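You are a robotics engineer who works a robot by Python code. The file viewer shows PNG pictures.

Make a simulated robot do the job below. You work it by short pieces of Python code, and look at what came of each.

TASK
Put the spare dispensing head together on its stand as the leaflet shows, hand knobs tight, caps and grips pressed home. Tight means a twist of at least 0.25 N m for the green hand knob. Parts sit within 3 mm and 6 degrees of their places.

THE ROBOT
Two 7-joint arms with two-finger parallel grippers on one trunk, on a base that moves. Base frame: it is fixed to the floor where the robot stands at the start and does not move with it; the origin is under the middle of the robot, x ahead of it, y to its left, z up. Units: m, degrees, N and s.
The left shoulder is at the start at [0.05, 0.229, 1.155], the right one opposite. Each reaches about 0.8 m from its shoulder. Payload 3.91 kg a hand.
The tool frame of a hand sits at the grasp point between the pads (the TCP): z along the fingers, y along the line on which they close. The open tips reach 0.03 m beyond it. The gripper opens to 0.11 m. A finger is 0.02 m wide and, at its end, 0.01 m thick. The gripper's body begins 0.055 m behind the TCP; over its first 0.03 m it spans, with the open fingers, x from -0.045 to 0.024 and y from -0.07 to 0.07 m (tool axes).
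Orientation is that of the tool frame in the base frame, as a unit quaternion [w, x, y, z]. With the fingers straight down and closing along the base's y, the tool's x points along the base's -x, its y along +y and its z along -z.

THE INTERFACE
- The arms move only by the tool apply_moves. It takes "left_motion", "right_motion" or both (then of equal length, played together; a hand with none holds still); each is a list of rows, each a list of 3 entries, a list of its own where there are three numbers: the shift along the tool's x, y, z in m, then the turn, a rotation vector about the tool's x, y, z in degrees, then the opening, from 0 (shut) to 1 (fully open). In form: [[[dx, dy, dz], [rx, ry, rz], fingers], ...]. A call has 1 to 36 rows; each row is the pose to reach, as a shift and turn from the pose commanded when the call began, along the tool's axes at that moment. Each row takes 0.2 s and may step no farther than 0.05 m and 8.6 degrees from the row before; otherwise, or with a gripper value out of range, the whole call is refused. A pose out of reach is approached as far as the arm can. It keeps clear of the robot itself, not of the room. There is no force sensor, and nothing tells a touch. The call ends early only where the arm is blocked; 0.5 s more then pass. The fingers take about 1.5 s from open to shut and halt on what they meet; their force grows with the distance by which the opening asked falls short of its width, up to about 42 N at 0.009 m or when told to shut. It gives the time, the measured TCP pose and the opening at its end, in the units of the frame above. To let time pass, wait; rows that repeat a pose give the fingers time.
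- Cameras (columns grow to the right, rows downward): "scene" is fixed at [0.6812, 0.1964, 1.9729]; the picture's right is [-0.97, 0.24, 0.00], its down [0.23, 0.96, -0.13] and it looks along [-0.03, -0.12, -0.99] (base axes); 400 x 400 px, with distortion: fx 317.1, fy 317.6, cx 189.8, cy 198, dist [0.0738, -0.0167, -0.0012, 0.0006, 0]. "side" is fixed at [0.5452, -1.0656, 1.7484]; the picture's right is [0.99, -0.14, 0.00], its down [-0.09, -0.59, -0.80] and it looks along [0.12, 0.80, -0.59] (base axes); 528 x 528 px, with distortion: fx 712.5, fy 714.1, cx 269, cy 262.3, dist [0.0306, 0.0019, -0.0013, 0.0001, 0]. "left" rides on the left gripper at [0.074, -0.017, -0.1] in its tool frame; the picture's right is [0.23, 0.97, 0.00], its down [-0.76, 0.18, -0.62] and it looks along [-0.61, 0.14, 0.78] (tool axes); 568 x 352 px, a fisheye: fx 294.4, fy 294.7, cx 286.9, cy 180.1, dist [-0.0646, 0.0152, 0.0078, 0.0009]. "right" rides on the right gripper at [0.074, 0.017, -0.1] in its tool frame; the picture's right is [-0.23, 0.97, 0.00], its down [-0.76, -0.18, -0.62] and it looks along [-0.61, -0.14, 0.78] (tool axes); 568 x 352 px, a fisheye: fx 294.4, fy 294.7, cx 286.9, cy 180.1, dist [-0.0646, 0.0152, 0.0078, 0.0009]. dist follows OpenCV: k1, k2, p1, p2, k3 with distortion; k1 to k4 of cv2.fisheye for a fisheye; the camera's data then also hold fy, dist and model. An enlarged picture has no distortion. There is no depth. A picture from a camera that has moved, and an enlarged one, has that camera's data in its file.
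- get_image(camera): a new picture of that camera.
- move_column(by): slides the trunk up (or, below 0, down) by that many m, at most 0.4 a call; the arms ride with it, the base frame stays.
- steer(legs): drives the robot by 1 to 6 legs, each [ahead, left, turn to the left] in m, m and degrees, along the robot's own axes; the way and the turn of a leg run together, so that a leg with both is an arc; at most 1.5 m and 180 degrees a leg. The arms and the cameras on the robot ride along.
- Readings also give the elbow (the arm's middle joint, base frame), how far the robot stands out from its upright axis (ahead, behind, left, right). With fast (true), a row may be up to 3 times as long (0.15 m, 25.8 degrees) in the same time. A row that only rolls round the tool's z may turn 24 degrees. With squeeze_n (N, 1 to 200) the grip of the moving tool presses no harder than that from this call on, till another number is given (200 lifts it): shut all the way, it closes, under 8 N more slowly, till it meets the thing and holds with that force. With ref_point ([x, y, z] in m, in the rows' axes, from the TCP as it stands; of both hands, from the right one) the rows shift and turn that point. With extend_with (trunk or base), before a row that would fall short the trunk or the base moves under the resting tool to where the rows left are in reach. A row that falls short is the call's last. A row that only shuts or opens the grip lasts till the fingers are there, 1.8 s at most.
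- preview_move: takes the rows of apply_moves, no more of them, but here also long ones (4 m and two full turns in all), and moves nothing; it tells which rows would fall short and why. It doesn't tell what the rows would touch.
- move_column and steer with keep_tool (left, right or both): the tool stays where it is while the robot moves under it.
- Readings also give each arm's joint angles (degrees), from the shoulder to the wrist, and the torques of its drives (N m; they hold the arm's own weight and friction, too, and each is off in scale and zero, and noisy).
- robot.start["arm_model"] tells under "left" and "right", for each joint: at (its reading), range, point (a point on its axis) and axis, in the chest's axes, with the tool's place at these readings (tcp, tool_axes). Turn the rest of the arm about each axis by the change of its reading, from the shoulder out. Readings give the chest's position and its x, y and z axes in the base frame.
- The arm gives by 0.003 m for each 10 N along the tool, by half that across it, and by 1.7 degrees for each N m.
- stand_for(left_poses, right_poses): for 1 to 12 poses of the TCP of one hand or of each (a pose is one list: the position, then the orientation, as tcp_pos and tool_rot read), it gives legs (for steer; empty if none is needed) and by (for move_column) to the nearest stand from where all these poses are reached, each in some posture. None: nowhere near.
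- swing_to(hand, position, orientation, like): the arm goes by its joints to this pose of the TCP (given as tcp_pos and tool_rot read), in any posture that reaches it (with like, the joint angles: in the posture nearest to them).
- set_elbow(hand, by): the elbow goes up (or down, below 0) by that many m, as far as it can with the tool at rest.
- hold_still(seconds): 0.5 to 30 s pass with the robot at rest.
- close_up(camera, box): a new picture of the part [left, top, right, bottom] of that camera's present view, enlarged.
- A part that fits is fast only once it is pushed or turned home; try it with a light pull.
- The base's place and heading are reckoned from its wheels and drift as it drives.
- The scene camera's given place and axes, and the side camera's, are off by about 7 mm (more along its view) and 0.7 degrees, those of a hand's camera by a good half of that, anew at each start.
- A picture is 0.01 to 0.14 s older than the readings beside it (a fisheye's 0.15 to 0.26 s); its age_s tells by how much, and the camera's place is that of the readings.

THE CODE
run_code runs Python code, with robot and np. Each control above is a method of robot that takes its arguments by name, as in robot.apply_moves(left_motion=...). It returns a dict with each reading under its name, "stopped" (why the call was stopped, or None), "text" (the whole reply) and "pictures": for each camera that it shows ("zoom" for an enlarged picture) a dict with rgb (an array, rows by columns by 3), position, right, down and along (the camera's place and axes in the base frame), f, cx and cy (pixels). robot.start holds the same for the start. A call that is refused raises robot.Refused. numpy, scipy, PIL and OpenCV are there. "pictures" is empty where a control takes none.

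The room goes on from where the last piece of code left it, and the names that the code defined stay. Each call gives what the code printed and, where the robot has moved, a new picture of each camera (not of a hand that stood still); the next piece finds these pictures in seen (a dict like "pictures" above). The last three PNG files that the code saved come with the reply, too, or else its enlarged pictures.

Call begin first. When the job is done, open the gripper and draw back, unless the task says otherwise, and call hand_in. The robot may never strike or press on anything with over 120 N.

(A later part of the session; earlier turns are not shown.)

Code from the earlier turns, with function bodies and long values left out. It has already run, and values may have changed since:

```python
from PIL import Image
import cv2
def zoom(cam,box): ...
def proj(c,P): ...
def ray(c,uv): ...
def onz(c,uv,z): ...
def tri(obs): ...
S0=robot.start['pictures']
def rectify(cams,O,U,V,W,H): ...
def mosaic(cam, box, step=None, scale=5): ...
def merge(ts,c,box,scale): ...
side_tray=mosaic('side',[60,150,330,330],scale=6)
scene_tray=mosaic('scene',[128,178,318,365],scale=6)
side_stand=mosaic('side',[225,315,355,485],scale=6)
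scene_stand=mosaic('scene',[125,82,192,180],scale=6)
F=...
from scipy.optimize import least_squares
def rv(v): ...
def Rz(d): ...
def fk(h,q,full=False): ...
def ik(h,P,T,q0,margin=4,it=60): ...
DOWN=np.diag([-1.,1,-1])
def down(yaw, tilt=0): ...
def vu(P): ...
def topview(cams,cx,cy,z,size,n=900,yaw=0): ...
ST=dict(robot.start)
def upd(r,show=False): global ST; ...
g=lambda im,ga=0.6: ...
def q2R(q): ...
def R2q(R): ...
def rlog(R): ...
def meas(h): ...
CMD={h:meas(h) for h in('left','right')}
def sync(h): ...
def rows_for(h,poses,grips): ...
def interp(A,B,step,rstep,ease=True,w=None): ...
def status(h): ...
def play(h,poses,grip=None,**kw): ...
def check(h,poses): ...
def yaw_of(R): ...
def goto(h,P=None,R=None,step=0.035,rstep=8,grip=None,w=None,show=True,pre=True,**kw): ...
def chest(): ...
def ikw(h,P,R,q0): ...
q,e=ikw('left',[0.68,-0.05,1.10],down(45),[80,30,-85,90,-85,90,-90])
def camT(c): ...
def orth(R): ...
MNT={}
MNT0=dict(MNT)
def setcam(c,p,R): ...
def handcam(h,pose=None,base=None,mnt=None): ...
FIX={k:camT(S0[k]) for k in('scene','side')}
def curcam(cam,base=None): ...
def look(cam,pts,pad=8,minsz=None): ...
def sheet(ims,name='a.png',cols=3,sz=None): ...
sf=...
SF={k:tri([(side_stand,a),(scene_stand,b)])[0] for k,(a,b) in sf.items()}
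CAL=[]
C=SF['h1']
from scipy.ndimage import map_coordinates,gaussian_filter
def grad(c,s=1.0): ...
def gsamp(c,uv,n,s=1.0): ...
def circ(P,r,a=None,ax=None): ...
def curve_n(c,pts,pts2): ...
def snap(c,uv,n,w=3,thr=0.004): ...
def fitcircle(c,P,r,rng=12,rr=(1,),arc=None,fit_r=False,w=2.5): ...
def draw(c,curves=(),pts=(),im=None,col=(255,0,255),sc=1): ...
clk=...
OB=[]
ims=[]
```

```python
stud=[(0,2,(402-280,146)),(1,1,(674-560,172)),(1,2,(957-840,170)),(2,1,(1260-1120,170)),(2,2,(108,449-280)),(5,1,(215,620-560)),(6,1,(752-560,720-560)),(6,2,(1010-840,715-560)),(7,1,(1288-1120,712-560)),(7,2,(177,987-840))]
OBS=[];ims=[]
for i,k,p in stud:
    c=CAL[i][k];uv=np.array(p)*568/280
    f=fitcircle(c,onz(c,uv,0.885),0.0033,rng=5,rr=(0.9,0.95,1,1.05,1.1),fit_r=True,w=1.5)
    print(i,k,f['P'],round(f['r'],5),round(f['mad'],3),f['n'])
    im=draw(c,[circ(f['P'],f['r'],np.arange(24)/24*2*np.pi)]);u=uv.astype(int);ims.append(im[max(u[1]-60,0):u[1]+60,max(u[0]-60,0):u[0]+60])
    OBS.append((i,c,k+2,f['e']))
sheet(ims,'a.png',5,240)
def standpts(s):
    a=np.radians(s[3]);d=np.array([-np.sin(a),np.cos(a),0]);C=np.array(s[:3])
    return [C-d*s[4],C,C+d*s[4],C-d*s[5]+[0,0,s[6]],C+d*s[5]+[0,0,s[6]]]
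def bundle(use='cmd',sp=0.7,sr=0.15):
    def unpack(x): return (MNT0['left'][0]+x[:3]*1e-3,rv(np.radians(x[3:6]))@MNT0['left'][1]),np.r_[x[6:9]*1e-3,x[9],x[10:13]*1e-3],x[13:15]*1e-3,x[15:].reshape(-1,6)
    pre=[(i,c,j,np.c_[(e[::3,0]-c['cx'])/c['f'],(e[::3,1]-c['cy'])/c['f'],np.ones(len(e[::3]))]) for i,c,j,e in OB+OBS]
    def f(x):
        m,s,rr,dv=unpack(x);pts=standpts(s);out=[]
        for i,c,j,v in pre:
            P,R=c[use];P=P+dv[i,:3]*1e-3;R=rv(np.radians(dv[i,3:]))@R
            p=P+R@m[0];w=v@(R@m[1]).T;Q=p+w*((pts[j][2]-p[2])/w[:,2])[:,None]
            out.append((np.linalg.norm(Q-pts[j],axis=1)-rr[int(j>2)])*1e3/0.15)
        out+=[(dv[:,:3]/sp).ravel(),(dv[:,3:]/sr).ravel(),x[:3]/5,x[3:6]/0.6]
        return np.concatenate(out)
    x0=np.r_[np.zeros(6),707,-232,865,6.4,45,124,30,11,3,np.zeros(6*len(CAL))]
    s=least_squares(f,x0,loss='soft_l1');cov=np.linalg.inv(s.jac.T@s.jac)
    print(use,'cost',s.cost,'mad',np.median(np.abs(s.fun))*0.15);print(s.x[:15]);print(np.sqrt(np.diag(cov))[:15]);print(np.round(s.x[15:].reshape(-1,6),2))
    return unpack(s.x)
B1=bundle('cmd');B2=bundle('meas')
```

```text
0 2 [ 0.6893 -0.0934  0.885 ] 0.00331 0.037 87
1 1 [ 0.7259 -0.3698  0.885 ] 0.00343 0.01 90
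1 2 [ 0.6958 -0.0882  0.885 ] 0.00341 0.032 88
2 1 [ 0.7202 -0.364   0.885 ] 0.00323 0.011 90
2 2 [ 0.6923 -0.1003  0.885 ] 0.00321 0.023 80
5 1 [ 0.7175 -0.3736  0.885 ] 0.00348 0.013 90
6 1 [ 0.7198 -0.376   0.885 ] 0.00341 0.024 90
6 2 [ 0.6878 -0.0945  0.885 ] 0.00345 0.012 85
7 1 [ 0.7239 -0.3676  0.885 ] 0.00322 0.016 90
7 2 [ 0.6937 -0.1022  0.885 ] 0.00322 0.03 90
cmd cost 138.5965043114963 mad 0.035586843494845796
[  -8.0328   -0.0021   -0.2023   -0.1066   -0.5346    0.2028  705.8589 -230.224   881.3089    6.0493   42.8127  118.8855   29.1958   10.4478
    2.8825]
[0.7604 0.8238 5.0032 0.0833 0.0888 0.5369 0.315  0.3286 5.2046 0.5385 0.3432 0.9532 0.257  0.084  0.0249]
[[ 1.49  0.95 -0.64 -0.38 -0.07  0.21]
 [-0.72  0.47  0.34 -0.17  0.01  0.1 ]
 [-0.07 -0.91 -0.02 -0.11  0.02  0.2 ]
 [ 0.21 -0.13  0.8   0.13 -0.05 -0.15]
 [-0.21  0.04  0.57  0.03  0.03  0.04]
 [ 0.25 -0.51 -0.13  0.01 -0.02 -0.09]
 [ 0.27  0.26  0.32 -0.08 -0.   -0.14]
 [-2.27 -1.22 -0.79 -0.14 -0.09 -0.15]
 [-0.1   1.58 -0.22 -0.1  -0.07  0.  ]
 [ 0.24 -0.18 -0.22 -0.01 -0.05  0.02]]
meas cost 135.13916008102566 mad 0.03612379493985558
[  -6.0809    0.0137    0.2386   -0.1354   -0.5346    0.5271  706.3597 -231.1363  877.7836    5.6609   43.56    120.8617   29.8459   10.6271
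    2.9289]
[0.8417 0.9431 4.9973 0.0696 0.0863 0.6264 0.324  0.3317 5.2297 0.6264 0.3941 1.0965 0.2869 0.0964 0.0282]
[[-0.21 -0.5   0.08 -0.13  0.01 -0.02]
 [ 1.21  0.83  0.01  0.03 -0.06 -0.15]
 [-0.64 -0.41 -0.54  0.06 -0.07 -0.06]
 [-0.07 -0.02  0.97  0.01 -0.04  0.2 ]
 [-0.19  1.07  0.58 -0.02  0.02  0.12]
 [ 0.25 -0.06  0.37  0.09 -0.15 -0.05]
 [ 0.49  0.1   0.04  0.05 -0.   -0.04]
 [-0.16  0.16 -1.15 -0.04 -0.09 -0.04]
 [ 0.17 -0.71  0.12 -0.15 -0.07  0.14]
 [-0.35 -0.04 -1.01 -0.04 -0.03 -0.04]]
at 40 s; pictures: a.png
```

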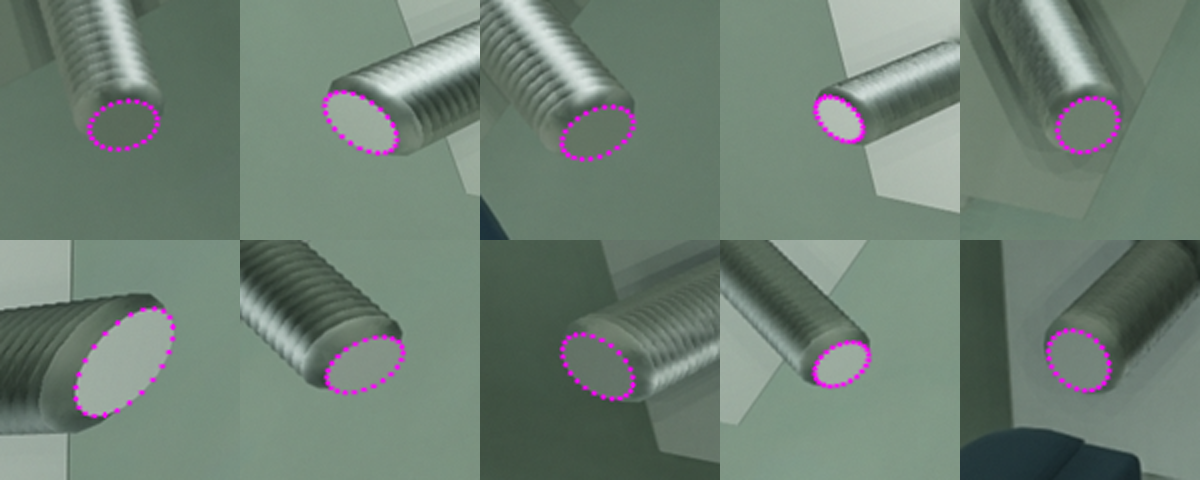

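```python
for v in CAL: print(np.round((v[0]['meas'][0]-v[0]['cmd'][0])*1e3,1),np.round(np.degrees(rlog(v[0]['meas'][1]@v[0]['cmd'][1].T)),2))
MNT['left']=B2[0];SP=standpts(B2[1]);C=SP[1]
def tilt(yaw,tx=0,ty=0): return Rz(yaw)@DOWN@rv([0,-np.radians(ty),0])@rv([np.radians(tx),0,0])
goto('left',[C[0],C[1],1.0],down(186))
n0=len(CAL);ims=[]
for yaw,tx,ty,dist in [(186,0,-25,0.09),(186,25,0,0.12),(186,-25,0,0.12),(96,0,0,0.22),(96,25,0,0.10),(96,0,-25,0.10),(96,0,15,0.10),(20,0,30,0.09),(6,0,30,0.17),(6,-25,10,0.12),(6,20,10,0.12),(20,0,0,0.2)]:
    R=tilt(yaw,tx,ty);P=C-R[:,2]*dist-R[:,0]*0.02
    try: goto('left',P,R,show=False)
    except RuntimeError as ex: print(yaw,tx,ty,ex);continue
    upd(robot.hold_still(seconds=0.7));print(status('left'))
    v=[look('left',[SP[0],SP[2]],pad=30)];CAL.append(v)
    c=handcam('left',v[0]['meas'],v[0]);cs=[]
    for j in range(3):
        f=fitcircle(c,SP[j],0.0108,rng=22,rr=(0.97,1,1.03),fit_r=True)
        if f['n']>65 and f['mad']<0.1: OB.append((len(CAL)-1,c,j,f['e']));cs.append(circ(f['P'],f['r']))
        else: print('bad',j)
    ims.append(draw(c,cs))
sheet(ims,'a.png',4,300)
B1=bundle('cmd',1.0);B2=bundle('meas',0.6,0.1)
```

```text
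[ 2.8  1.3 -0.5] [-0.26  0.02  0.18]
[-0.7 -0.9  0. ] [-0.24  0.22  0.19]
[ 1.9 -0.3  1.6] [-0.24  0.22  0.19]
[ 0.8 -0.6 -0.6] [ 0.21 -0.14 -0.41]
[ 0.3 -1.6 -0.3] [ 0.15  0.17 -0.16]
[-0.1 -0.7 -0.9] [-0.07  0.15 -0.13]
[-0.6 -0.6 -0.1] [-0.11 -0.12 -0.16]
[-2.2 -1.7  1.2] [-0.11 -0.12 -0.16]
[-0.4  1.1 -0.7] [ 0.05 -0.1  -0.2 ]
[ 1.4 -1.   0.8] [0.08 0.09 0.  ]
left P[ 0.707  -0.232   0.9995] dP(mm)[ 0.6 -0.9 -0.5] dR[-0.13  0.22  0.07] w=0.1099 q=[85.0, 32.7, -78.6, 94.6, -93.4, 99.0, 82.8]
left P[ 0.6505 -0.2395  0.9509] dP(mm)[-0.  -2.5  0. ] dR[0.08 0.02 0.01] w=0.1099 q=[83.5, 32.1, -90.5, 119.5, -120.5, 97.2, 107.6]
left P[ 0.692  -0.2843  0.9862] dP(mm)[ 0.2 -0.6 -0.3] dR[-0.03  0.16  0.14] w=0.1099 q=[98.0, 8.3, -102.7, 72.5, -81.4, 106.6, 83.8]
left P[ 0.6801 -0.1844  0.9849] dP(mm)[-1.1 -1.6 -1.6] dR[ 0.14 -0.21 -0.08] w=0.1099 q=[90.3, 58.1, -90.7, 114.6, -84.6, 65.2, 76.7]
left P[ 0.705  -0.2137  1.097 ] dP(mm)[ 0.7 -2.5 -0.8] dR[-0.16 -0.01  0.16] w=0.1099 q=[104.0, 34.9, -86.0, 92.5, -77.7, 101.3, -9.2]
bad 0
left P[ 0.6602 -0.2151  0.9684] dP(mm)[-2.   0.6 -0. ] dR[-0.17  0.21  0.36] w=0.1099 q=[95.8, 36.6, -100.1, 121.7, -113.4, 89.2, 18.2]
bad 0
left P[ 0.6997 -0.1702  0.9593] dP(mm)[-0.3  0.9 -0.7] dR[-0.04  0.03  0.14] w=0.1099 q=[85.6, 58.7, -89.9, 110.1, -85.4, 63.5, -19.0]
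left P[ 0.7069 -0.2381  0.9786] dP(mm)[-0.1 -0.4 -1. ] dR[-0.01 -0.32  0.17] w=0.1099 q=[97.2, 22.7, -99.8, 85.5, -84.8, 98.4, -6.6]
bad 0
left P[ 0.6816 -0.2416  0.9657] dP(mm)[ 1.3 -1.  -0. ] dR[ 0.16  0.04 -0.17] w=0.1099 q=[103.1, 24.6, -109.7, 111.9, -109.5, 88.9, -56.1]
left P[ 0.6381 -0.2391  1.0323] dP(mm)[-1.  -0.9 -2.7] dR[ 0.06  0.07 -0.05] w=0.1099 q=[110.9, 29.4, -103.1, 123.7, -103.7, 90.4, -65.0]
left P[ 0.7103 -0.2819  0.9886] dP(mm)[-2.2 -0.4  0.2] dR[ 0.14 -0.31  0.21] w=0.1099 q=[101.6, 7.7, -107.8, 75.4, -85.7, 102.2, -91.9]
left P[ 0.7023 -0.191   0.9912] dP(mm)[ 0.1 -0.7 -1.1] dR[ 0.05 -0.14 -0.  ] w=0.1099 q=[97.2, 53.7, -97.5, 114.8, -94.1, 65.6, -97.9]
left P[ 0.7252 -0.2247  1.0758] dP(mm)[ 0.  -0.4 -2. ] dR[ 0.13 -0.09 -0.08] w=0.1099 q=[108.6, 31.8, -97.0, 87.6, -74.4, 93.6, -89.2]
cmd cost 246.54385948675076 mad 0.03527045034151236
[  -6.5215   -0.5529    2.8058   -0.086    -0.5274   -0.0631  706.2441 -230.3932  875.7009    6.2547   43.5213  120.8286   29.6885   10.6149
    2.9295]
[0.5865 0.4546 1.6286 0.0617 0.0683 0.2249 0.2948 0.2792 0.94   0.2225 0.2984 0.8313 0.2252 0.0729 0.0222]
[[ 2.11  1.32 -0.13 -0.35 -0.05  0.15]
 [ 0.02  0.52  0.32 -0.15  0.02  0.04]
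 [ 0.25 -0.47  1.34 -0.09  0.02  0.14]
 [ 0.75 -0.08  0.87  0.15 -0.05 -0.2 ]
 [ 0.04 -0.    0.8   0.04  0.02 -0.02]
 [ 0.09 -0.25 -0.17  0.01 -0.02 -0.15]
 [ 0.01  0.17  0.29 -0.1  -0.01 -0.2 ]
 [-2.39 -0.75  0.37 -0.17 -0.1  -0.21]
 [-0.19  1.2  -0.21 -0.14 -0.08 -0.05]
 [ 0.46 -0.21 -0.05 -0.04 -0.05 -0.04]
 [ 0.64 -0.97  0.37  0.04 -0.    0.01]
 [ 0.81  0.45  0.88  0.12 -0.12  0.04]
 [-0.6  -0.8  -1.38  0.04  0.02  0.  ]
 [ 0.16 -0.83 -1.33 -0.08 -0.01 -0.  ]
 [-1.78  0.91  0.12 -0.03 -0.04  0.27]
 [ 0.41  0.44 -0.26  0.   -0.02  0.08]
 [ 0.32  0.36 -0.28 -0.19 -0.03  0.14]
 [ 0.11 -0.01  0.66  0.12 -0.34 -0.2 ]
 [-0.12  0.23 -1.92  0.07  0.02  0.  ]
 [-2.59  0.14  0.61  0.02 -0.72  0.1 ]
 [-0.68 -0.51 -1.26  0.06 -0.03 -0.05]
 [-0.35 -0.47 -1.64  0.06  0.06  0.03]]
meas cost 249.92051288992295 mad 0.03663356824747024
[  -6.0807   -1.0956    3.4748   -0.1093   -0.549    -0.2696  706.5055 -231.1101  874.3039    6.4698   43.612   121.014    29.8709   10.6356
    2.9328]
[0.3439 0.3141 0.9333 0.0434 0.0544 0.1749 0.1957 0.1754 0.5929 0.1746 0.1547 0.4356 0.1328 0.0379 0.014 ]
[[-0.3  -0.33  0.   -0.09  0.01 -0.  ]
 [ 1.31  0.99 -0.06  0.05 -0.04 -0.14]
 [-0.96 -0.46 -0.51  0.07 -0.04 -0.05]
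 [ 0.08  0.1   0.91  0.01 -0.02  0.2 ]
 [-0.02  1.05  0.47 -0.01  0.    0.13]
 [ 0.09 -0.16  0.3   0.04 -0.09 -0.04]
 [ 0.39 -0.15 -0.02  0.02 -0.01 -0.03]
 [-0.59  0.15 -1.1  -0.05 -0.08 -0.04]
 [ 0.29 -1.03  0.14 -0.1  -0.05  0.13]
 [-0.5  -0.15 -1.04 -0.02 -0.01 -0.02]
 [ 0.25  0.34 -0.2   0.04  0.01  0.04]
 [ 1.06 -0.21  0.9   0.07 -0.09 -0.05]
 [-0.03  0.13  0.03  0.    0.    0.1 ]
 [-0.39  1.29 -0.55  0.04  0.04 -0.12]
 [ 0.07 -0.01  0.    0.02 -0.04 -0.06]
 [ 0.68 -0.36 -0.24 -0.01 -0.02 -0.01]
 [-0.08  0.02  0.13 -0.07  0.    0.01]
 [-0.88  0.31  0.44  0.02 -0.19  0.  ]
 [ 0.73  0.49  0.56  0.05 -0.05  0.04]
 [ 0.22 -0.48 -0.1  -0.04 -0.35 -0.03]
 [-0.65  0.03 -0.56  0.04  0.01 -0.03]
 [-0.3  -0.67  0.14 -0.01  0.05  0.12]]
at 75 s; pictures: scene, left, side, a.png
```

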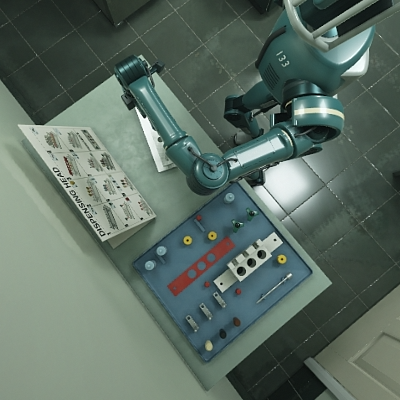

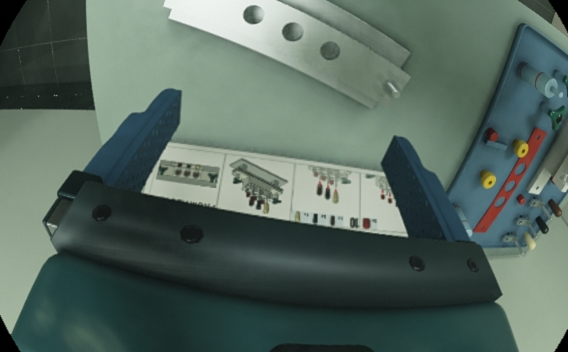

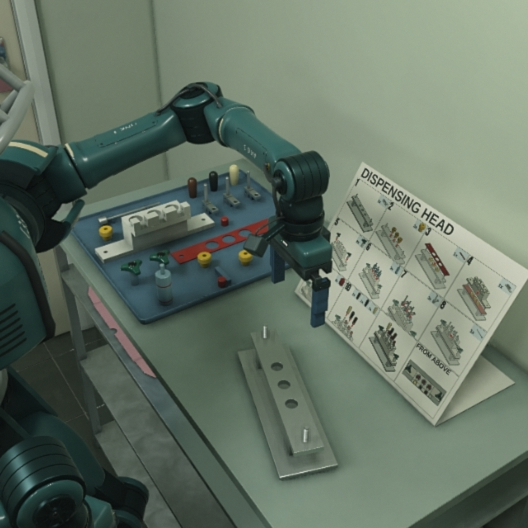

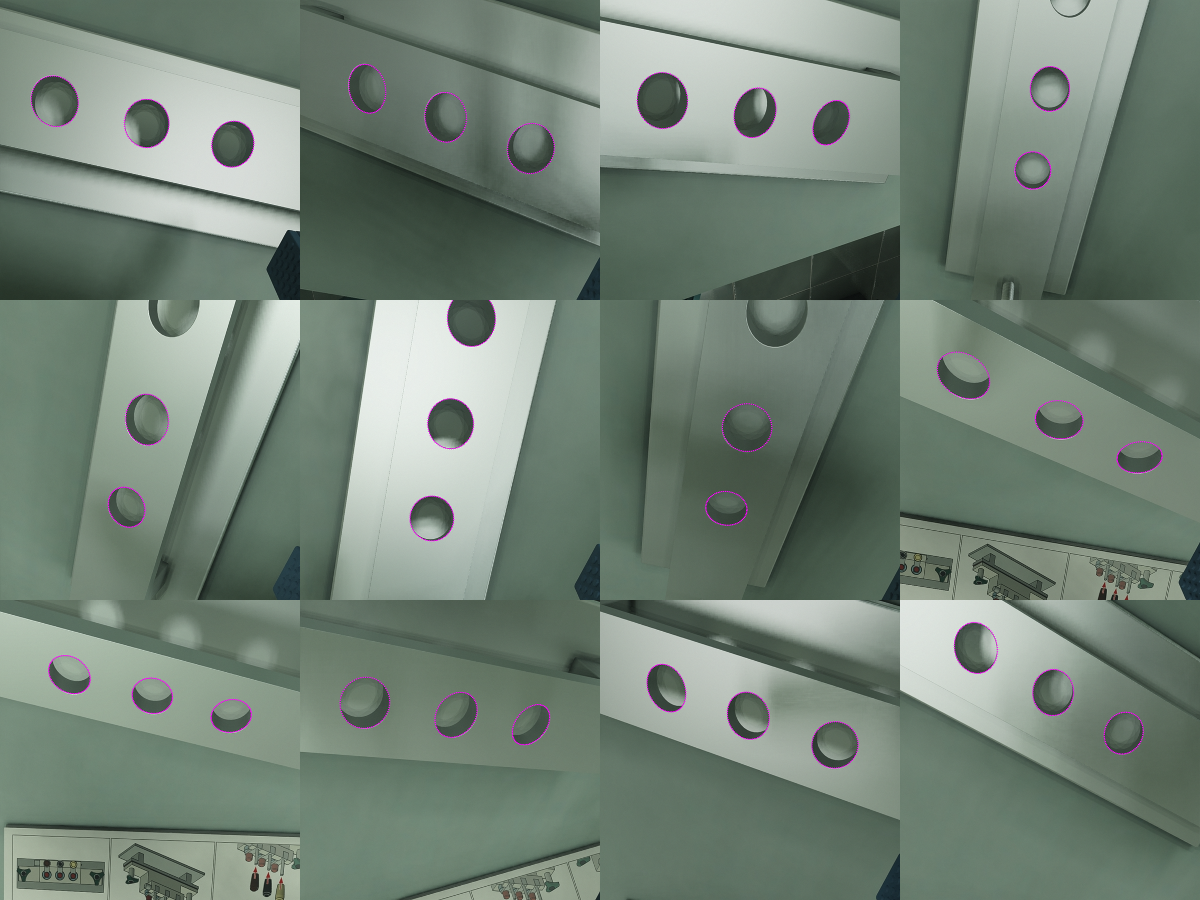

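```python
MNT['left']=B2[0];SP=standpts(B2[1]);STAND=B2[1].copy();print(MNT['left'])
def grip(h,w,n=1,**kw):
    r=play(h,[CMD[h]]*n,grip=float(np.clip(w/0.11,0,1)),**kw);return ST[h+'_gripper_width']
def seg(a,b,n=20): return np.linspace(np.array(a,float),np.array(b,float),n)
def T2W(h,p,pose=None):
    P,R=CMD[h] if pose is None else pose;return P+np.array(p)@R.T
goto('left',[0.66,-0.06,0.98],down(60))
FI=[];ims=[]
for w in (0.11,0.07,0.03,0.0):
    wm=grip('left',w);upd(robot.hold_still(seconds=0.7));wm=ST['left_gripper_width'];print(wm)
    for s in ((-1,1) if w>0.05 else (0,)):
        c=look('left',T2W('left',[[0,s*wm/2,0.02]]),minsz=100);c['w']=wm;FI.append(c)
        cu=[]
        for s2 in(-1,1):
            y=s2*wm/2
            cu+=[T2W('left',seg([0.01,y,-0.01],[0.01,y,0.03])),T2W('left',seg([-0.01,y,-0.01],[-0.01,y,0.03])),T2W('left',seg([0.01,y,0.03],[-0.01,y,0.03],10))]
        c2=dict(c);c2['rgb']=g(c['rgb']);ims.append(draw(c2,cu))
sheet(ims,'a.png',3)
grip('left',0.11)
```

```text
(array([ 0.0688, -0.017 , -0.0977]), array([[ 0.2296, -0.7553, -0.6139],
       [ 0.9733,  0.1781,  0.1449],
       [-0.0001, -0.6308,  0.776 ]]))
left P[ 0.6587 -0.0619  0.9804] dP(mm)[-1.3 -1.9  0.4] dR[-0.16  0.04  0.1 ] w=0.1099 q=[105.3, 66.2, -105.4, 119.2, -85.2, 85.6, -52.6]
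0.1099
0.0701
0.0298
0.0
at 85 s; pictures: scene, left, side, a.png
```

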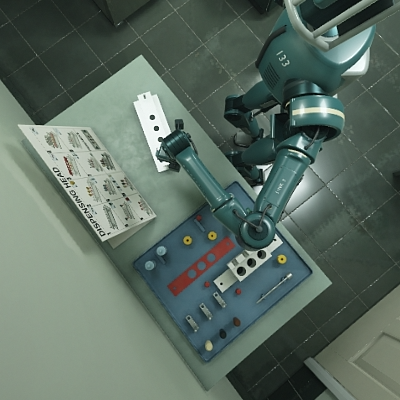

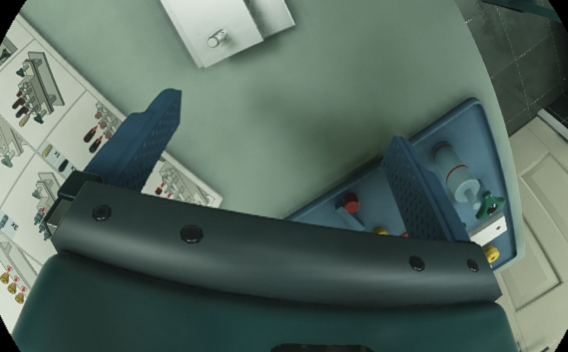

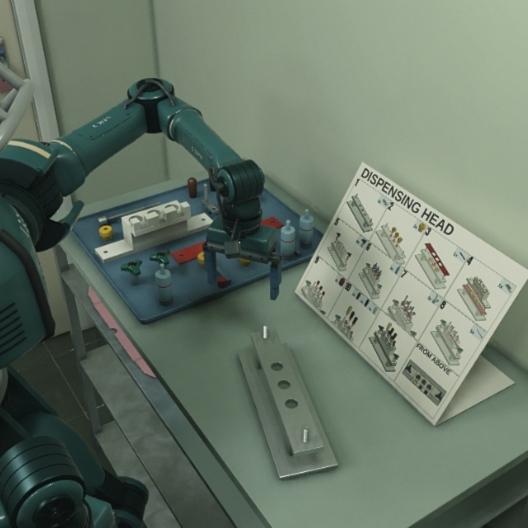

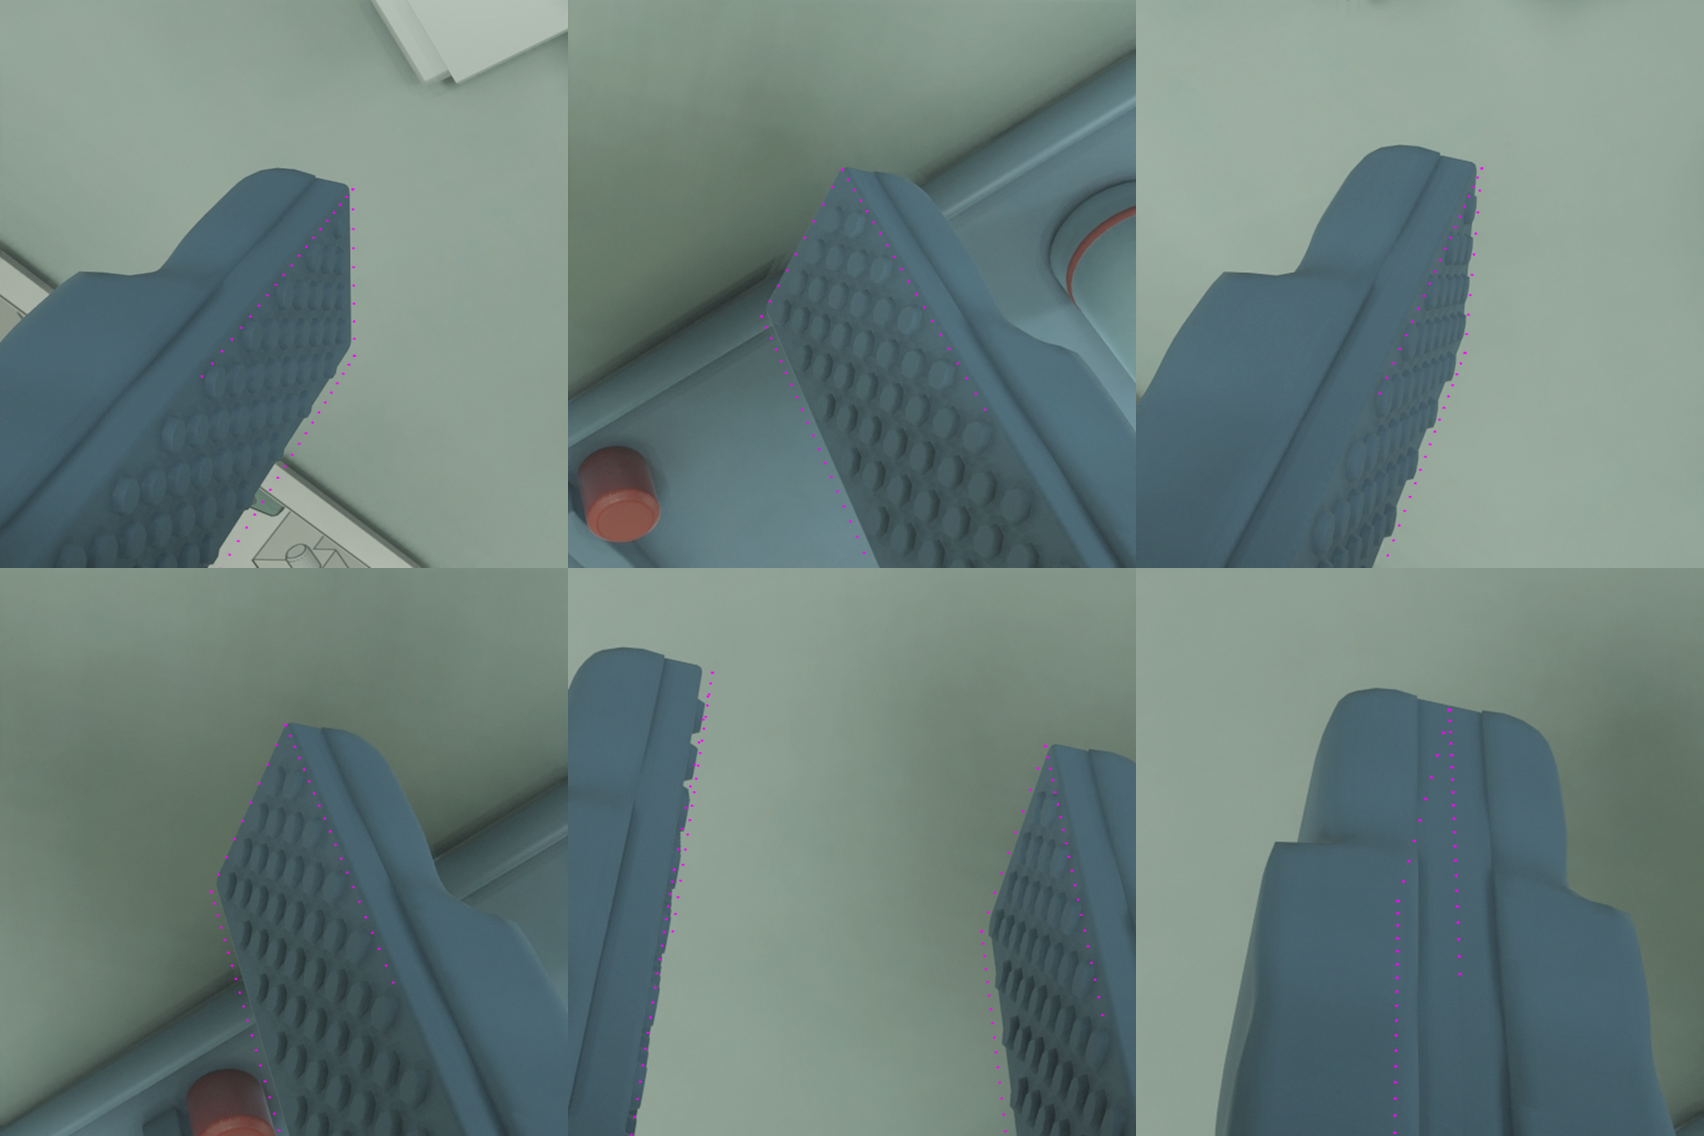

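```python
F0={k:tri([(side_tray,a),(scene_tray,b)])[0] for k,(a,b) in F.items()}
OFF=np.array([0.007,-0.010,0.019])
def pose_est(h):
    P,R=meas(h);Pc,Rc=CMD[h];return (0.7*P+0.3*Pc,rv(0.6*rlog(R@Rc.T))@Rc)
def widelook(h,box=(20,0,548,215),scale=3.0):
    ts=[zoom(h,[x,y,x+130,y+130]) for y in (0,95) for x in (60,165,270,375)]
    c=ts[0];f=294.4*scale;W=int(1.75*f);H=int(0.95*f)
    v=dict(position=c['position'],right=c['right'],down=c['down'],along=c['along'],f=f,cx=W/2,cy=0.72*f)
    O=v['position']+v['along']+v['right']*(-v['cx']-.5)/f+v['down']*(-v['cy']-.5)/f
    v['rgb']=rectify(ts,O,v['right']*W/f,v['down']*H/f,W,H)
    v['cmd']=CMD[h];v['meas']=meas(h);v['est']=pose_est(h)
    return handcam(h,v['est'],v)
goto('left',[0.64,0.0,1.05],down(100))
TV=[]
for P,yaw in [((0.60,0.20,1.04),115),((0.64,0.31,1.03),115),((0.64,0.27,1.03),205),((0.50,0.30,1.03),205),((0.50,0.26,1.03),115),((0.70,0.20,1.03),60)]:
    try: goto('left',P,down(yaw),show=False)
    except RuntimeError as ex: print(P,ex);continue
    upd(robot.hold_still(seconds=0.5));print(status('left'))
    TV.append(widelook('left'))
def annot(c,pts):
    im=c['rgb'].copy()
    for k,P in pts.items():
        u=proj(c,P)[0]
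        if np.abs(u).max()<3000 and (P-c['position'])@c['along']>0:
            cv2.drawMarker(im,(int(u[0]),int(u[1])),(255,0,255),cv2.MARKER_CROSS,10,1);cv2.putText(im,k,(int(u[0])+6,int(u[1])-6),0,0.5,(255,255,0))
    return im
G0={k:v+OFF for k,v in F0.items()}
Image.fromarray(np.vstack([annot(TV[0],G0),annot(TV[2],G0)])).save('a.png')
```

```text
left P[ 0.6399 -0.0004  1.0502] dP(mm)[-0.1 -0.4  0.2] dR[-0.15 -0.18 -0.02] w=0.1101 q=[113.7, 77.8, -100.3, 121.6, -78.9, 98.1, -20.4]
left P[0.5998 0.2011 1.0401] dP(mm)[-0.2  1.1  0.1] dR[ 0.32  0.07 -0.09] w=0.1101 q=[111.2, 107.7, -92.2, 114.0, -88.7, 109.3, -43.1]
left P[0.6387 0.3101 1.0318] dP(mm)[-1.3  0.1  1.8] dR[ 0.28  0.23 -0.09] w=0.1101 q=[101.1, 103.8, -87.6, 88.4, -93.3, 103.3, -65.5]
left P[0.6398 0.2696 1.0311] dP(mm)[-0.2 -0.4  1.1] dR[ 0.16 -0.2  -0.04] w=0.1101 q=[98.7, 103.9, -86.2, 96.3, -91.0, 102.2, 32.7]
left P[0.4993 0.2989 1.0316] dP(mm)[-0.7 -1.1  1.6] dR[ 0.02 -0.11  0.07] w=0.1101 q=[86.3, 130.9, -78.2, 112.7, -84.5, 97.3, 22.8]
left P[0.5001 0.2594 1.0301] dP(mm)[ 0.1 -0.6  0.1] dR[ 0.04 -0.16  0.07] w=0.1101 q=[89.1, 130.6, -78.6, 120.3, -84.2, 98.8, -59.3]
left P[0.6989 0.1985 1.0298] dP(mm)[-1.1 -1.5 -0.2] dR[0.   0.   0.16] w=0.1101 q=[80.9, 91.4, -71.1, 94.6, -88.9, 99.7, -101.1]
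at 104 s; pictures: scene, left, side, a.png
```

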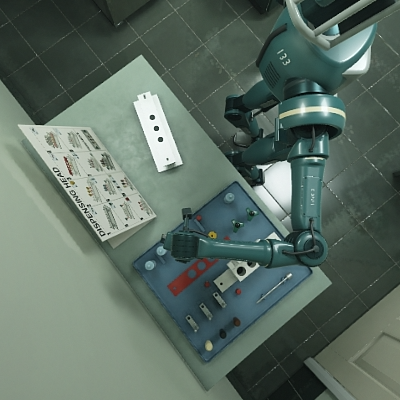

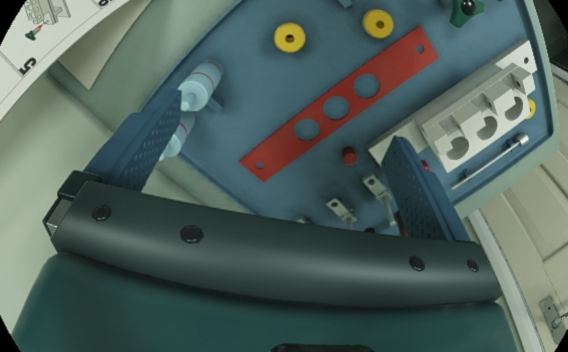

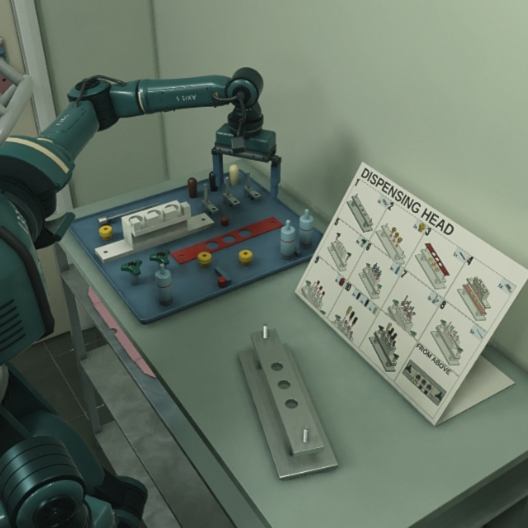

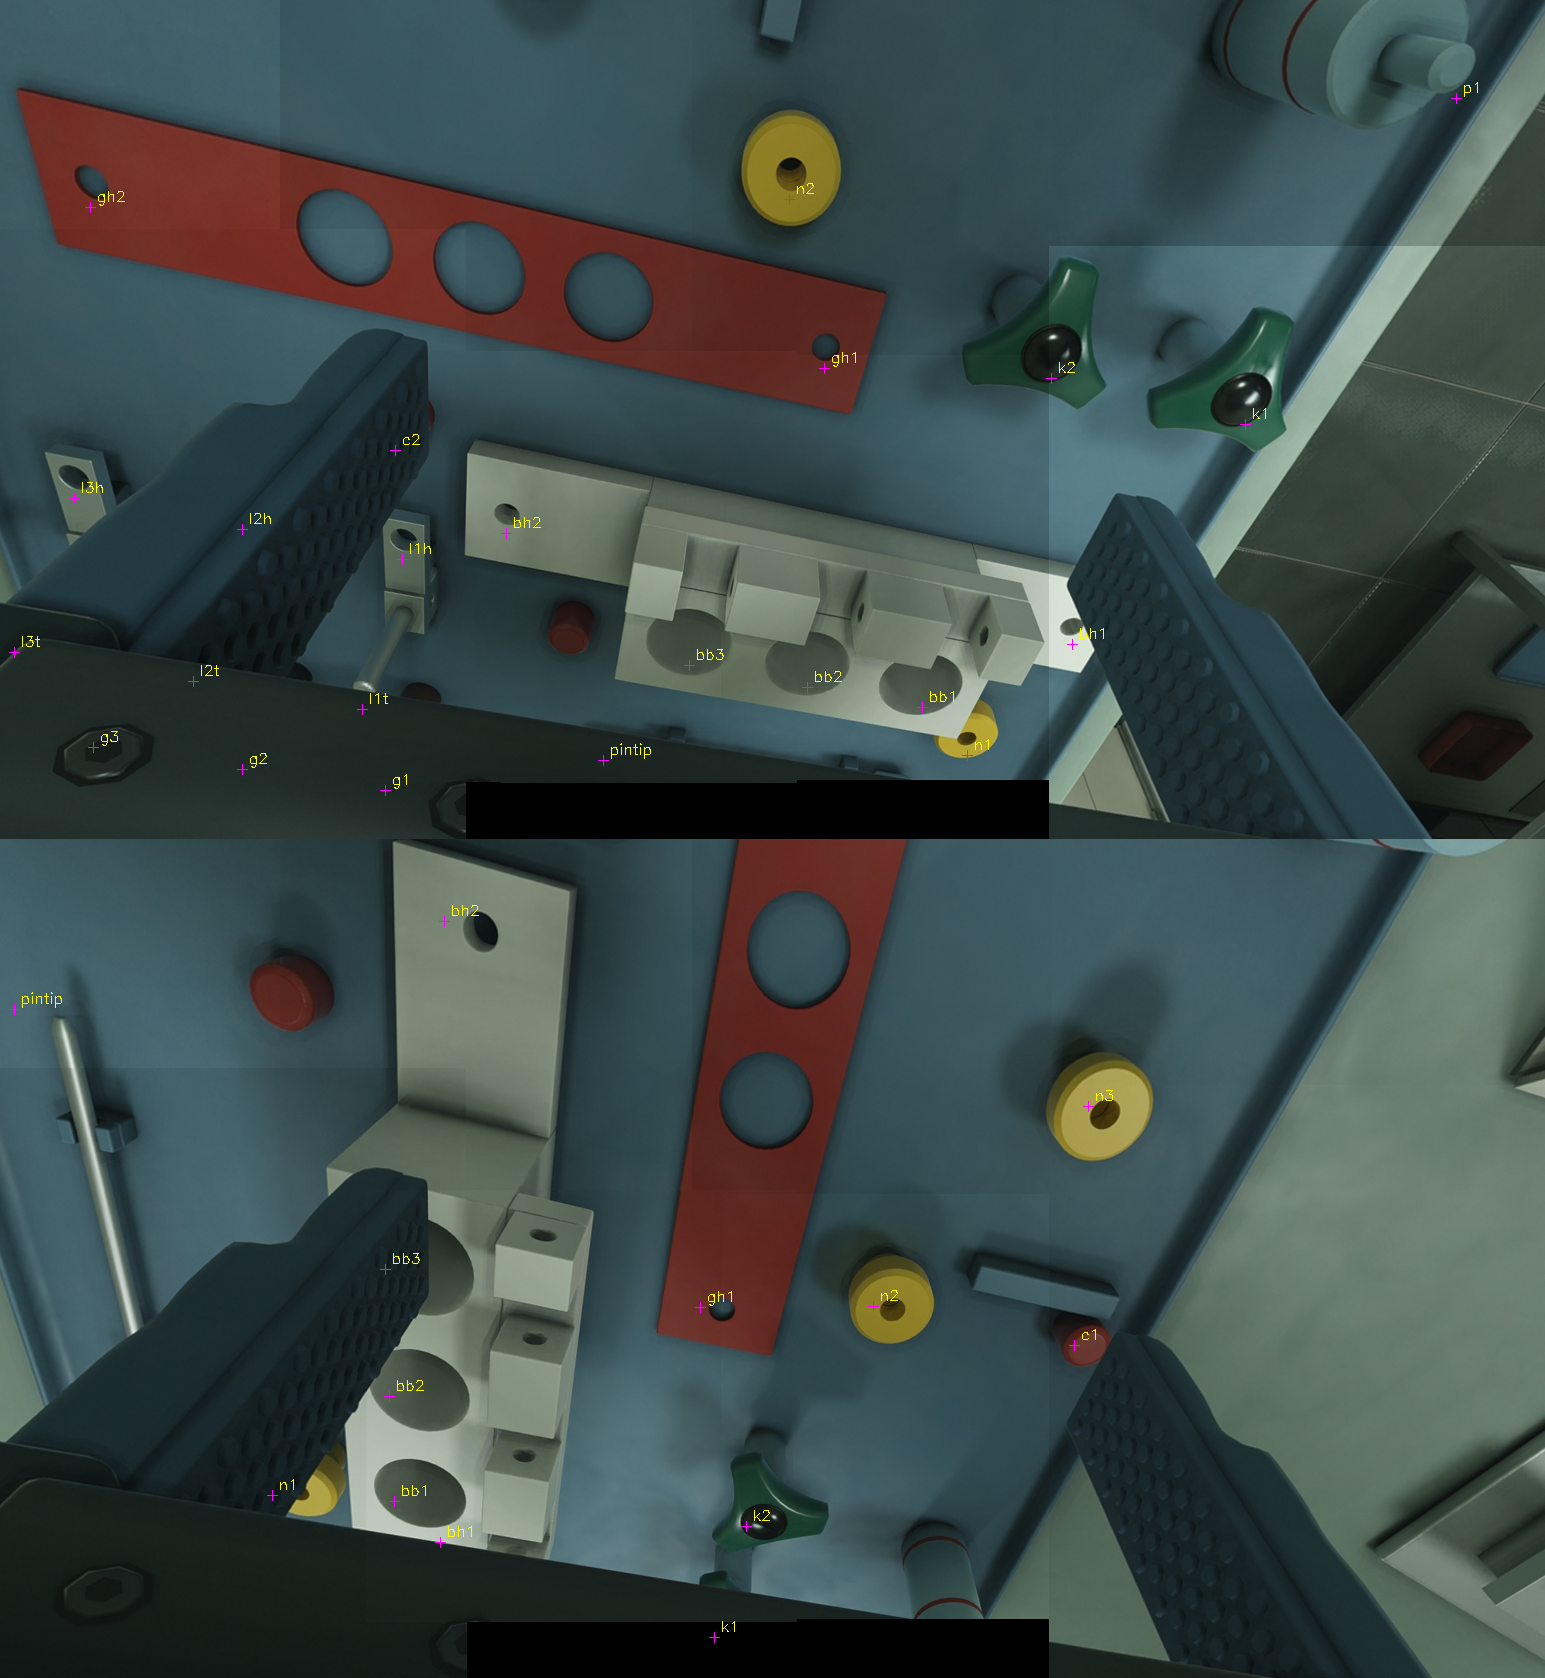

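```python
G1={k:v+np.array([0.004,-0.008,0]) for k,v in G0.items()}
for D in (F0,G1):
    for i,t in enumerate((0.5-0.18,0.5,0.5+0.18)): D['gb%d'%(i+1)]=D['gh1']*(1-t)+D['gh2']*t
RAD={'gh':0.005,'gb':0.016,'bh':0.005,'bb':0.0152,'n':0.004,'lh':0.0053,'h':0.01064,'s':0.00293}
kind=lambda k:''.join(ch for ch in k if not ch.isdigit())
names=['gh1','gh2','gb1','gb2','gb3','bh1','bh2','bb1','bb2','bb3','n1','n2','n3','l1h','l2h','l3h']
for k,p in zip(['h0','h1','h2','s0','s1'],SP): G1[k]=p
TO=[];ims=[]
for i,c in enumerate(TV+[side_tray,scene_tray,side_stand,scene_stand]):
    cs=[];H,W=c['rgb'].shape[:2];ok=[]
    for k in (names if i<len(TV)+2 else ['h0','h1','h2','s0','s1']):
        if i<len(TV): P=G1[k]
        elif i<len(TV)+2:
            P=onz(c,F[k][i-len(TV)],F0[k][2]) if k in F else F0[k]+(onz(c,F['gh1'][i-len(TV)],F0[k][2])-F0['gh1'])
        else: P=onz(c,sf[k][i-len(TV)-2],SF[k][2])
        u=proj(c,P)[0]
        if (P-c['position'])@c['along']<0 or not(20<u[0]<W-20 and 20<u[1]<H-20): continue
        try: f=fitcircle(c,P,RAD[kind(k)],rng=10 if i<len(TV) else 6,rr=(0.95,1,1.05),fit_r=True,w=1.5)
        except Exception: continue
        if f['n']>62 and f['mad']<0.16 and abs(f['r']/RAD[kind(k)]-1)<0.12:
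            TO.append((i,c,k,f['e']));cs.append(circ(f['P'],f['r']));ok.append((k,round(f['r']*1e3,1)))
    print(i,ok)
    if i<len(TV): ims.append(cv2.resize(draw(c,cs),None,fx=0.5,fy=0.5,interpolation=cv2.INTER_AREA))
Image.fromarray(np.vstack([np.hstack(ims[i:i+2]) for i in (0,2,4)])).save('a.png')
```

```text
0 [('gh1', np.float64(5.0)), ('gh2', np.float64(4.9)), ('gb1', np.float64(15.3)), ('gb2', np.float64(15.3)), ('gb3', np.float64(15.3)), ('bh1', np.float64(4.8)), ('bh2', np.float64(4.9)), ('bb1', np.float64(15.3)), ('bb2', np.float64(15.3)), ('bb3', np.float64(15.3)), ('n1', np.float64(4.3)), ('n2', np.float64(4.4)), ('l1h', np.float64(5.0)), ('l3h', np.float64(5.0))]
1 [('gh1', np.float64(5.0)), ('gb1', np.float64(15.4)), ('gb2', np.float64(15.3)), ('bh2', np.float64(4.9)), ('bb1', np.float64(15.3)), ('bb3', np.float64(15.4)), ('l1h', np.float64(5.1)), ('l2h', np.float64(5.1)), ('l3h', np.float64(5.1))]
2 [('gh1', np.float64(5.0)), ('gb1', np.float64(15.3)), ('gb2', np.float64(15.3)), ('bh2', np.float64(4.9)), ('bb1', np.float64(15.4)), ('bb2', np.float64(15.4)), ('n2', np.float64(4.4)), ('n3', np.float64(4.4))]
3 [('gh1', np.float64(5.0)), ('bh1', np.float64(5.0)), ('bb1', np.float64(15.4)), ('n1', np.float64(4.4)), ('n2', np.float64(4.4))]
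4 [('bh1', np.float64(4.9)), ('bh2', np.float64(4.9)), ('bb1', np.float64(15.3)), ('bb2', np.float64(15.4)), ('bb3', np.float64(15.4)), ('n1', np.float64(4.4)), ('l1h', np.float64(5.1))]
5 [('gh1', np.float64(4.9)), ('gh2', np.float64(4.9)), ('gb1', np.float64(15.3)), ('gb2', np.float64(15.3)), ('gb3', np.float64(15.3)), ('bb3', np.float64(15.4)), ('n2', np.float64(4.4)), ('n3', np.float64(4.4)), ('l1h', np.float64(5.0)), ('l2h', np.float64(5.1))]
6 [('gh1', np.float64(5.0)), ('gh2', np.float64(4.9)), ('gb1', np.float64(15.6)), ('gb2', np.float64(15.5)), ('gb3', np.float64(15.5)), ('bh1', np.float64(4.9)), ('bh2', np.float64(4.9)), ('bb1', np.float64(15.8)), ('n1', np.float64(4.4)), ('n2', np.float64(4.4)), ('n3', np.float64(4.4)), ('l1h', np.float64(5.1)), ('l2h', np.float64(5.1)), ('l3h', np.float64(5.1))]
7 [('gh1', np.float64(5.0)), ('gh2', np.float64(4.9)), ('gb1', np.float64(15.5)), ('gb2', np.float64(15.5)), ('gb3', np.float64(15.5)), ('bh1', np.float64(5.0)), ('bh2', np.float64(5.0)), ('bb1', np.float64(15.8)), ('bb2', np.float64(15.8)), ('bb3', np.float64(15.8)), ('n2', np.float64(4.4)), ('n3', np.float64(4.4)), ('l1h', np.float64(5.0)), ('l2h', np.float64(5.2)), ('l3h', np.float64(5.2))]
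8 [('h0', np.float64(10.8)), ('h1', np.float64(10.8)), ('h2', np.float64(10.8)), ('s0', np.float64(3.0))]
9 [('h0', np.float64(10.8)), ('h1', np.float64(10.8)), ('h2', np.float64(10.8)), ('s0', np.float64(2.9)), ('s1', np.float64(2.7))]
at 104 s; pictures: a.png
```

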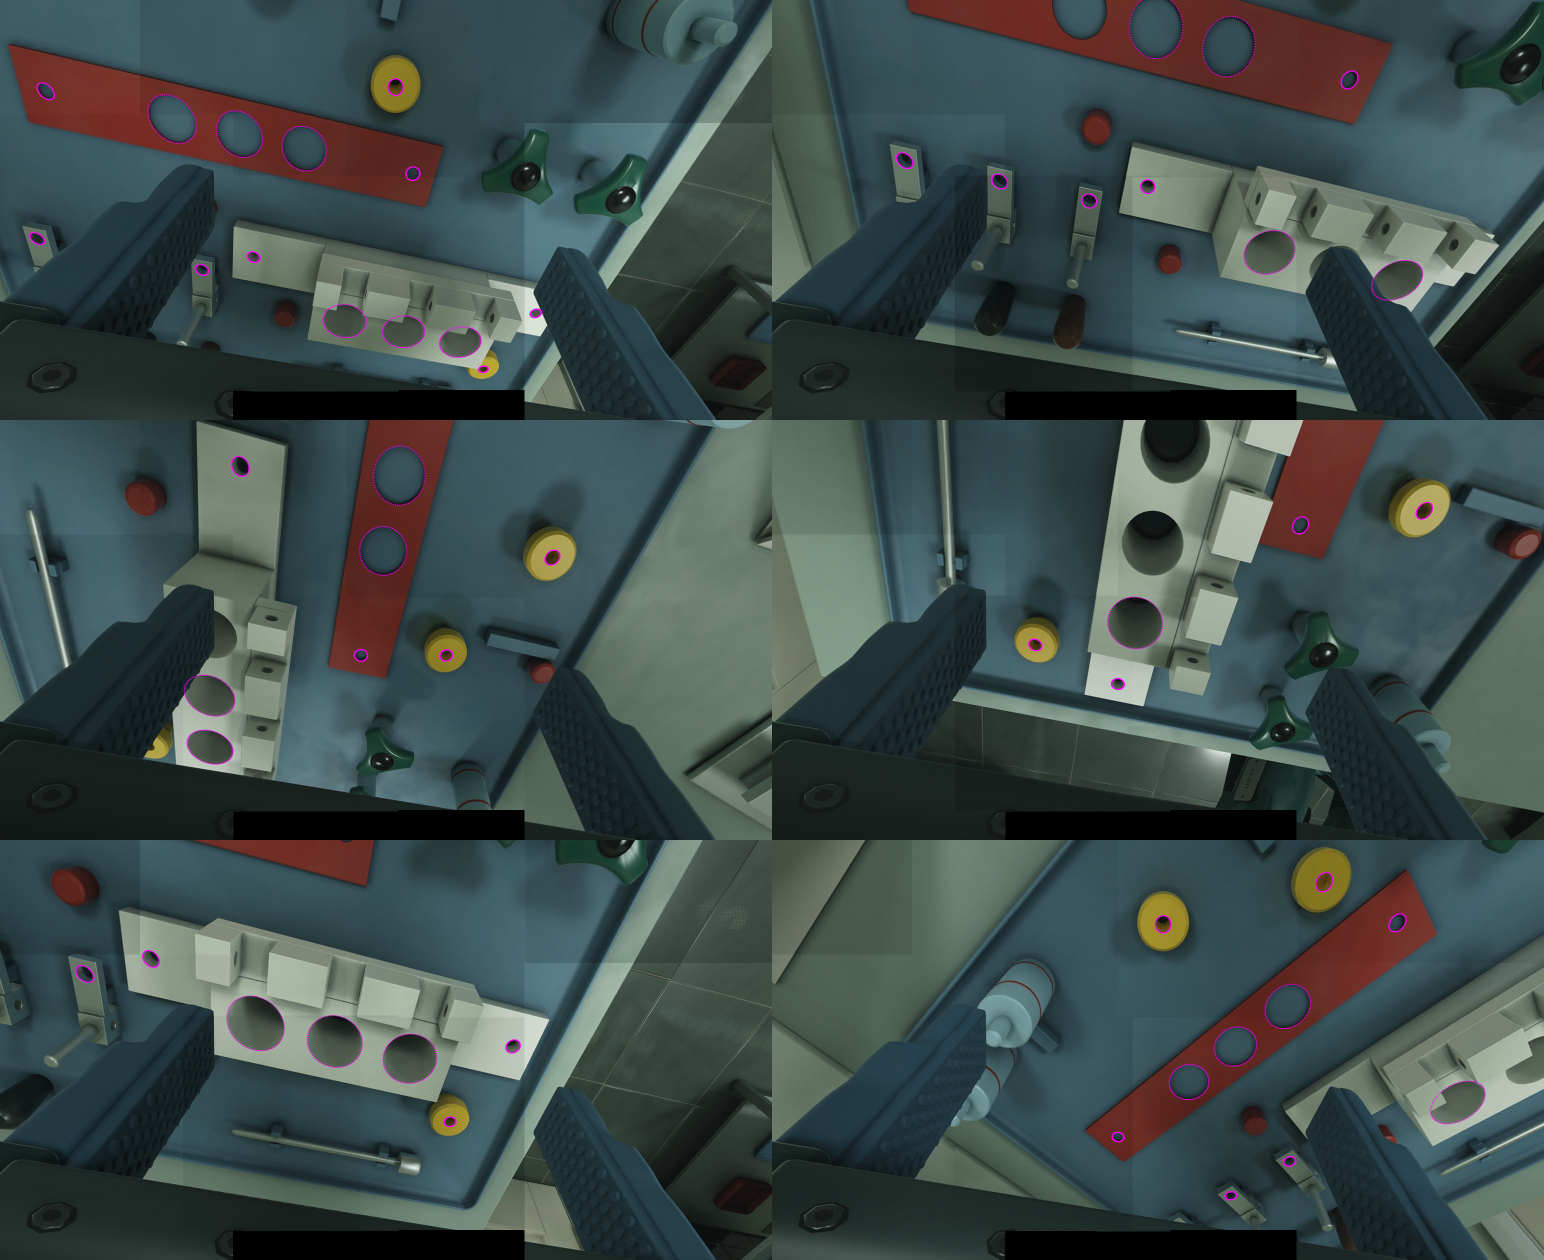

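```python
def center_obs(c,e,z):
    Q=onz(c,e,z)[:,:2];A=np.c_[2*Q,np.ones(len(Q))];x=np.linalg.lstsq(A,(Q**2).sum(1),rcond=None)[0]
    u=proj(c,[x[0],x[1],z])[0];return np.array([(u[0]-c['cx'])/c['f'],(u[1]-c['cy'])/c['f']])
SN=['h0','h1','h2','s0','s1'];obs=[];views=[]
for v in CAL: P,R=v[0]['meas'];Pc,Rc=v[0]['cmd'];views.append((0.7*P+0.3*Pc,rv(0.6*rlog(R@Rc.T))@Rc))
for i,c,j,e in OB+OBS: obs.append((i,SN[j],center_obs(handcam('left',views[i],c),e,SP[j][2]),0.0004))
nv0=len(views);views+=[c['est'] for c in TV]
for i,c,k,e in TO:
    if i<len(TV): obs.append((nv0+i,k,center_obs(c,e,G1[k][2]),0.0006))
    else: obs.append((['side','scene'][(i-len(TV))%2],k,center_obs(c,e,(F0 if k in F0 else SF)[k][2]),0.0002 if (i-len(TV))%2==0 else 0.0003))
FIX0={k:camT(S0[k]) for k in('side','scene')}
def unpack(x):
    m=(MNT0['left'][0]+x[:3]*1e-3,rv(np.radians(x[3:6]))@MNT0['left'][1])
    fx={k:(FIX0[k][0]+x[6+6*i:9+6*i]*1e-3,rv(np.radians(x[9+6*i:12+6*i]))@orth(FIX0[k][1])) for i,k in enumerate(('side','scene'))}
    s=np.r_[x[18:21]*1e-3,x[21],x[22:25]*1e-3];pts=dict(zip(SN,standpts(s)))
    pts.update({k:G1[k]+x[25+3*i:28+3*i]*1e-3 for i,k in enumerate(names)})
    return m,fx,s,pts,x[25+3*len(names):].reshape(-1,6)
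def res(x):
    m,fx,s,pts,dv=unpack(x);cams=dict(fx);out=[]
    for i,(P,R) in enumerate(views):
        R=rv(np.radians(dv[i,3:]))@R;cams[i]=(P+dv[i,:3]*1e-3+R@m[0],R@m[1])
    for i,k,u,sg in obs:
        p=cams[i][1].T@(pts[k]-cams[i][0]);out.append((p[:2]/p[2]-u)/sg)
    out+=[(dv[:,:3]/0.55).ravel(),(dv[:,3:]/0.09).ravel(),x[:3]/5,x[3:6]/0.6,x[6:9]/10,x[9:12]/0.8,x[12:15]/10,x[15:18]/0.8]
    for grp in (['gh1','gh2','gb1','gb2','gb3'],['bh1','bh2'],['bb1','bb2','bb3'],['n1','n2','n3'],['l1h','l2h','l3h']):
        z=np.array([pts[k][2] for k in grp]);out.append((z-z.mean())/0.0001)
    return np.concatenate(out)
x0=np.r_[-6,-1,3,-.1,-.5,-.2,np.zeros(12),STAND[:3]*1e3,STAND[3],STAND[4:]*1e3,np.zeros(3*len(names)+6*len(views))]
s=least_squares(res,x0,loss='soft_l1');sd=np.sqrt(np.diag(np.linalg.inv(s.jac.T@s.jac)))
print(s.cost,np.median(np.abs(s.fun[:2*len(obs)])));print(s.x[:25]);print(sd[:25])
m,fx,st,PT,dv=unpack(s.x)
for k in names: print(k,PT[k])
print(np.linalg.norm(PT['gh1']-PT['gh2']),np.linalg.norm(PT['bh1']-PT['bh2']),np.linalg.norm(PT['bb1']-PT['bb3'])/2,np.round(dv[nv0:],2),dv.std(0))
```

```text
34.733801221580485 0.1516759852238786
[  -6.0953   -0.8874    1.7213   -0.0555   -0.4476   -0.2268    5.7577    4.894    -1.0626    0.1612   -0.3637   -0.3307   -0.3519   -0.8138
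    1.0329   -0.7136   -0.126    -0.1825  706.3292 -231.0301  874.6114    6.4324   43.8999  121.8667   30.1303]
[0.2543 0.2291 0.6147 0.0456 0.0549 0.0667 1.4563 0.9993 2.7318 0.0881 0.0654 0.0461 3.541  2.6086 1.1046 0.1292 0.1809 0.0448 0.1747 0.1469 0.5125
 0.0678 0.0753 0.209  0.1151]
gh1 [0.555  0.2287 0.8276]
gh2 [0.7754 0.3331 0.8276]
gb1 [0.6255 0.2621 0.8275]
gb2 [0.6652 0.2809 0.8276]
gb3 [0.7049 0.2997 0.8275]
bh1 [0.3917 0.255  0.8365]
bh2 [0.6136 0.3564 0.8365]
bb1 [0.4626 0.2876 0.8944]
bb2 [0.5026 0.3058 0.8944]
bb3 [0.5426 0.3241 0.8944]
n1 [0.3912 0.3227 0.8527]
n2 [0.6037 0.1887 0.8528]
n3 [0.6921 0.1836 0.8528]
l1h [0.641  0.3866 0.8445]
l2h [0.6955 0.4117 0.8445]
l3h [0.75   0.4368 0.8445]
0.24387966760354157 0.24398510074044893 0.04400646163843749 [[ 0.06  0.23  0.26  0.04  0.14 -0.05]
 [-0.06  0.72  0.09  0.01  0.01 -0.09]
 [ 0.   -0.08 -0.01  0.02  0.01  0.07]
 [ 0.21 -0.06 -0.36  0.02 -0.05 -0.02]
 [ 0.6  -0.17 -0.18  0.02 -0.07  0.04]
 [-0.61 -0.19  0.29 -0.01  0.01  0.06]] [0.4352 0.2955 0.3552 0.0307 0.0344 0.0487]
at 104 s; pictures: none, as the robot has not moved
```

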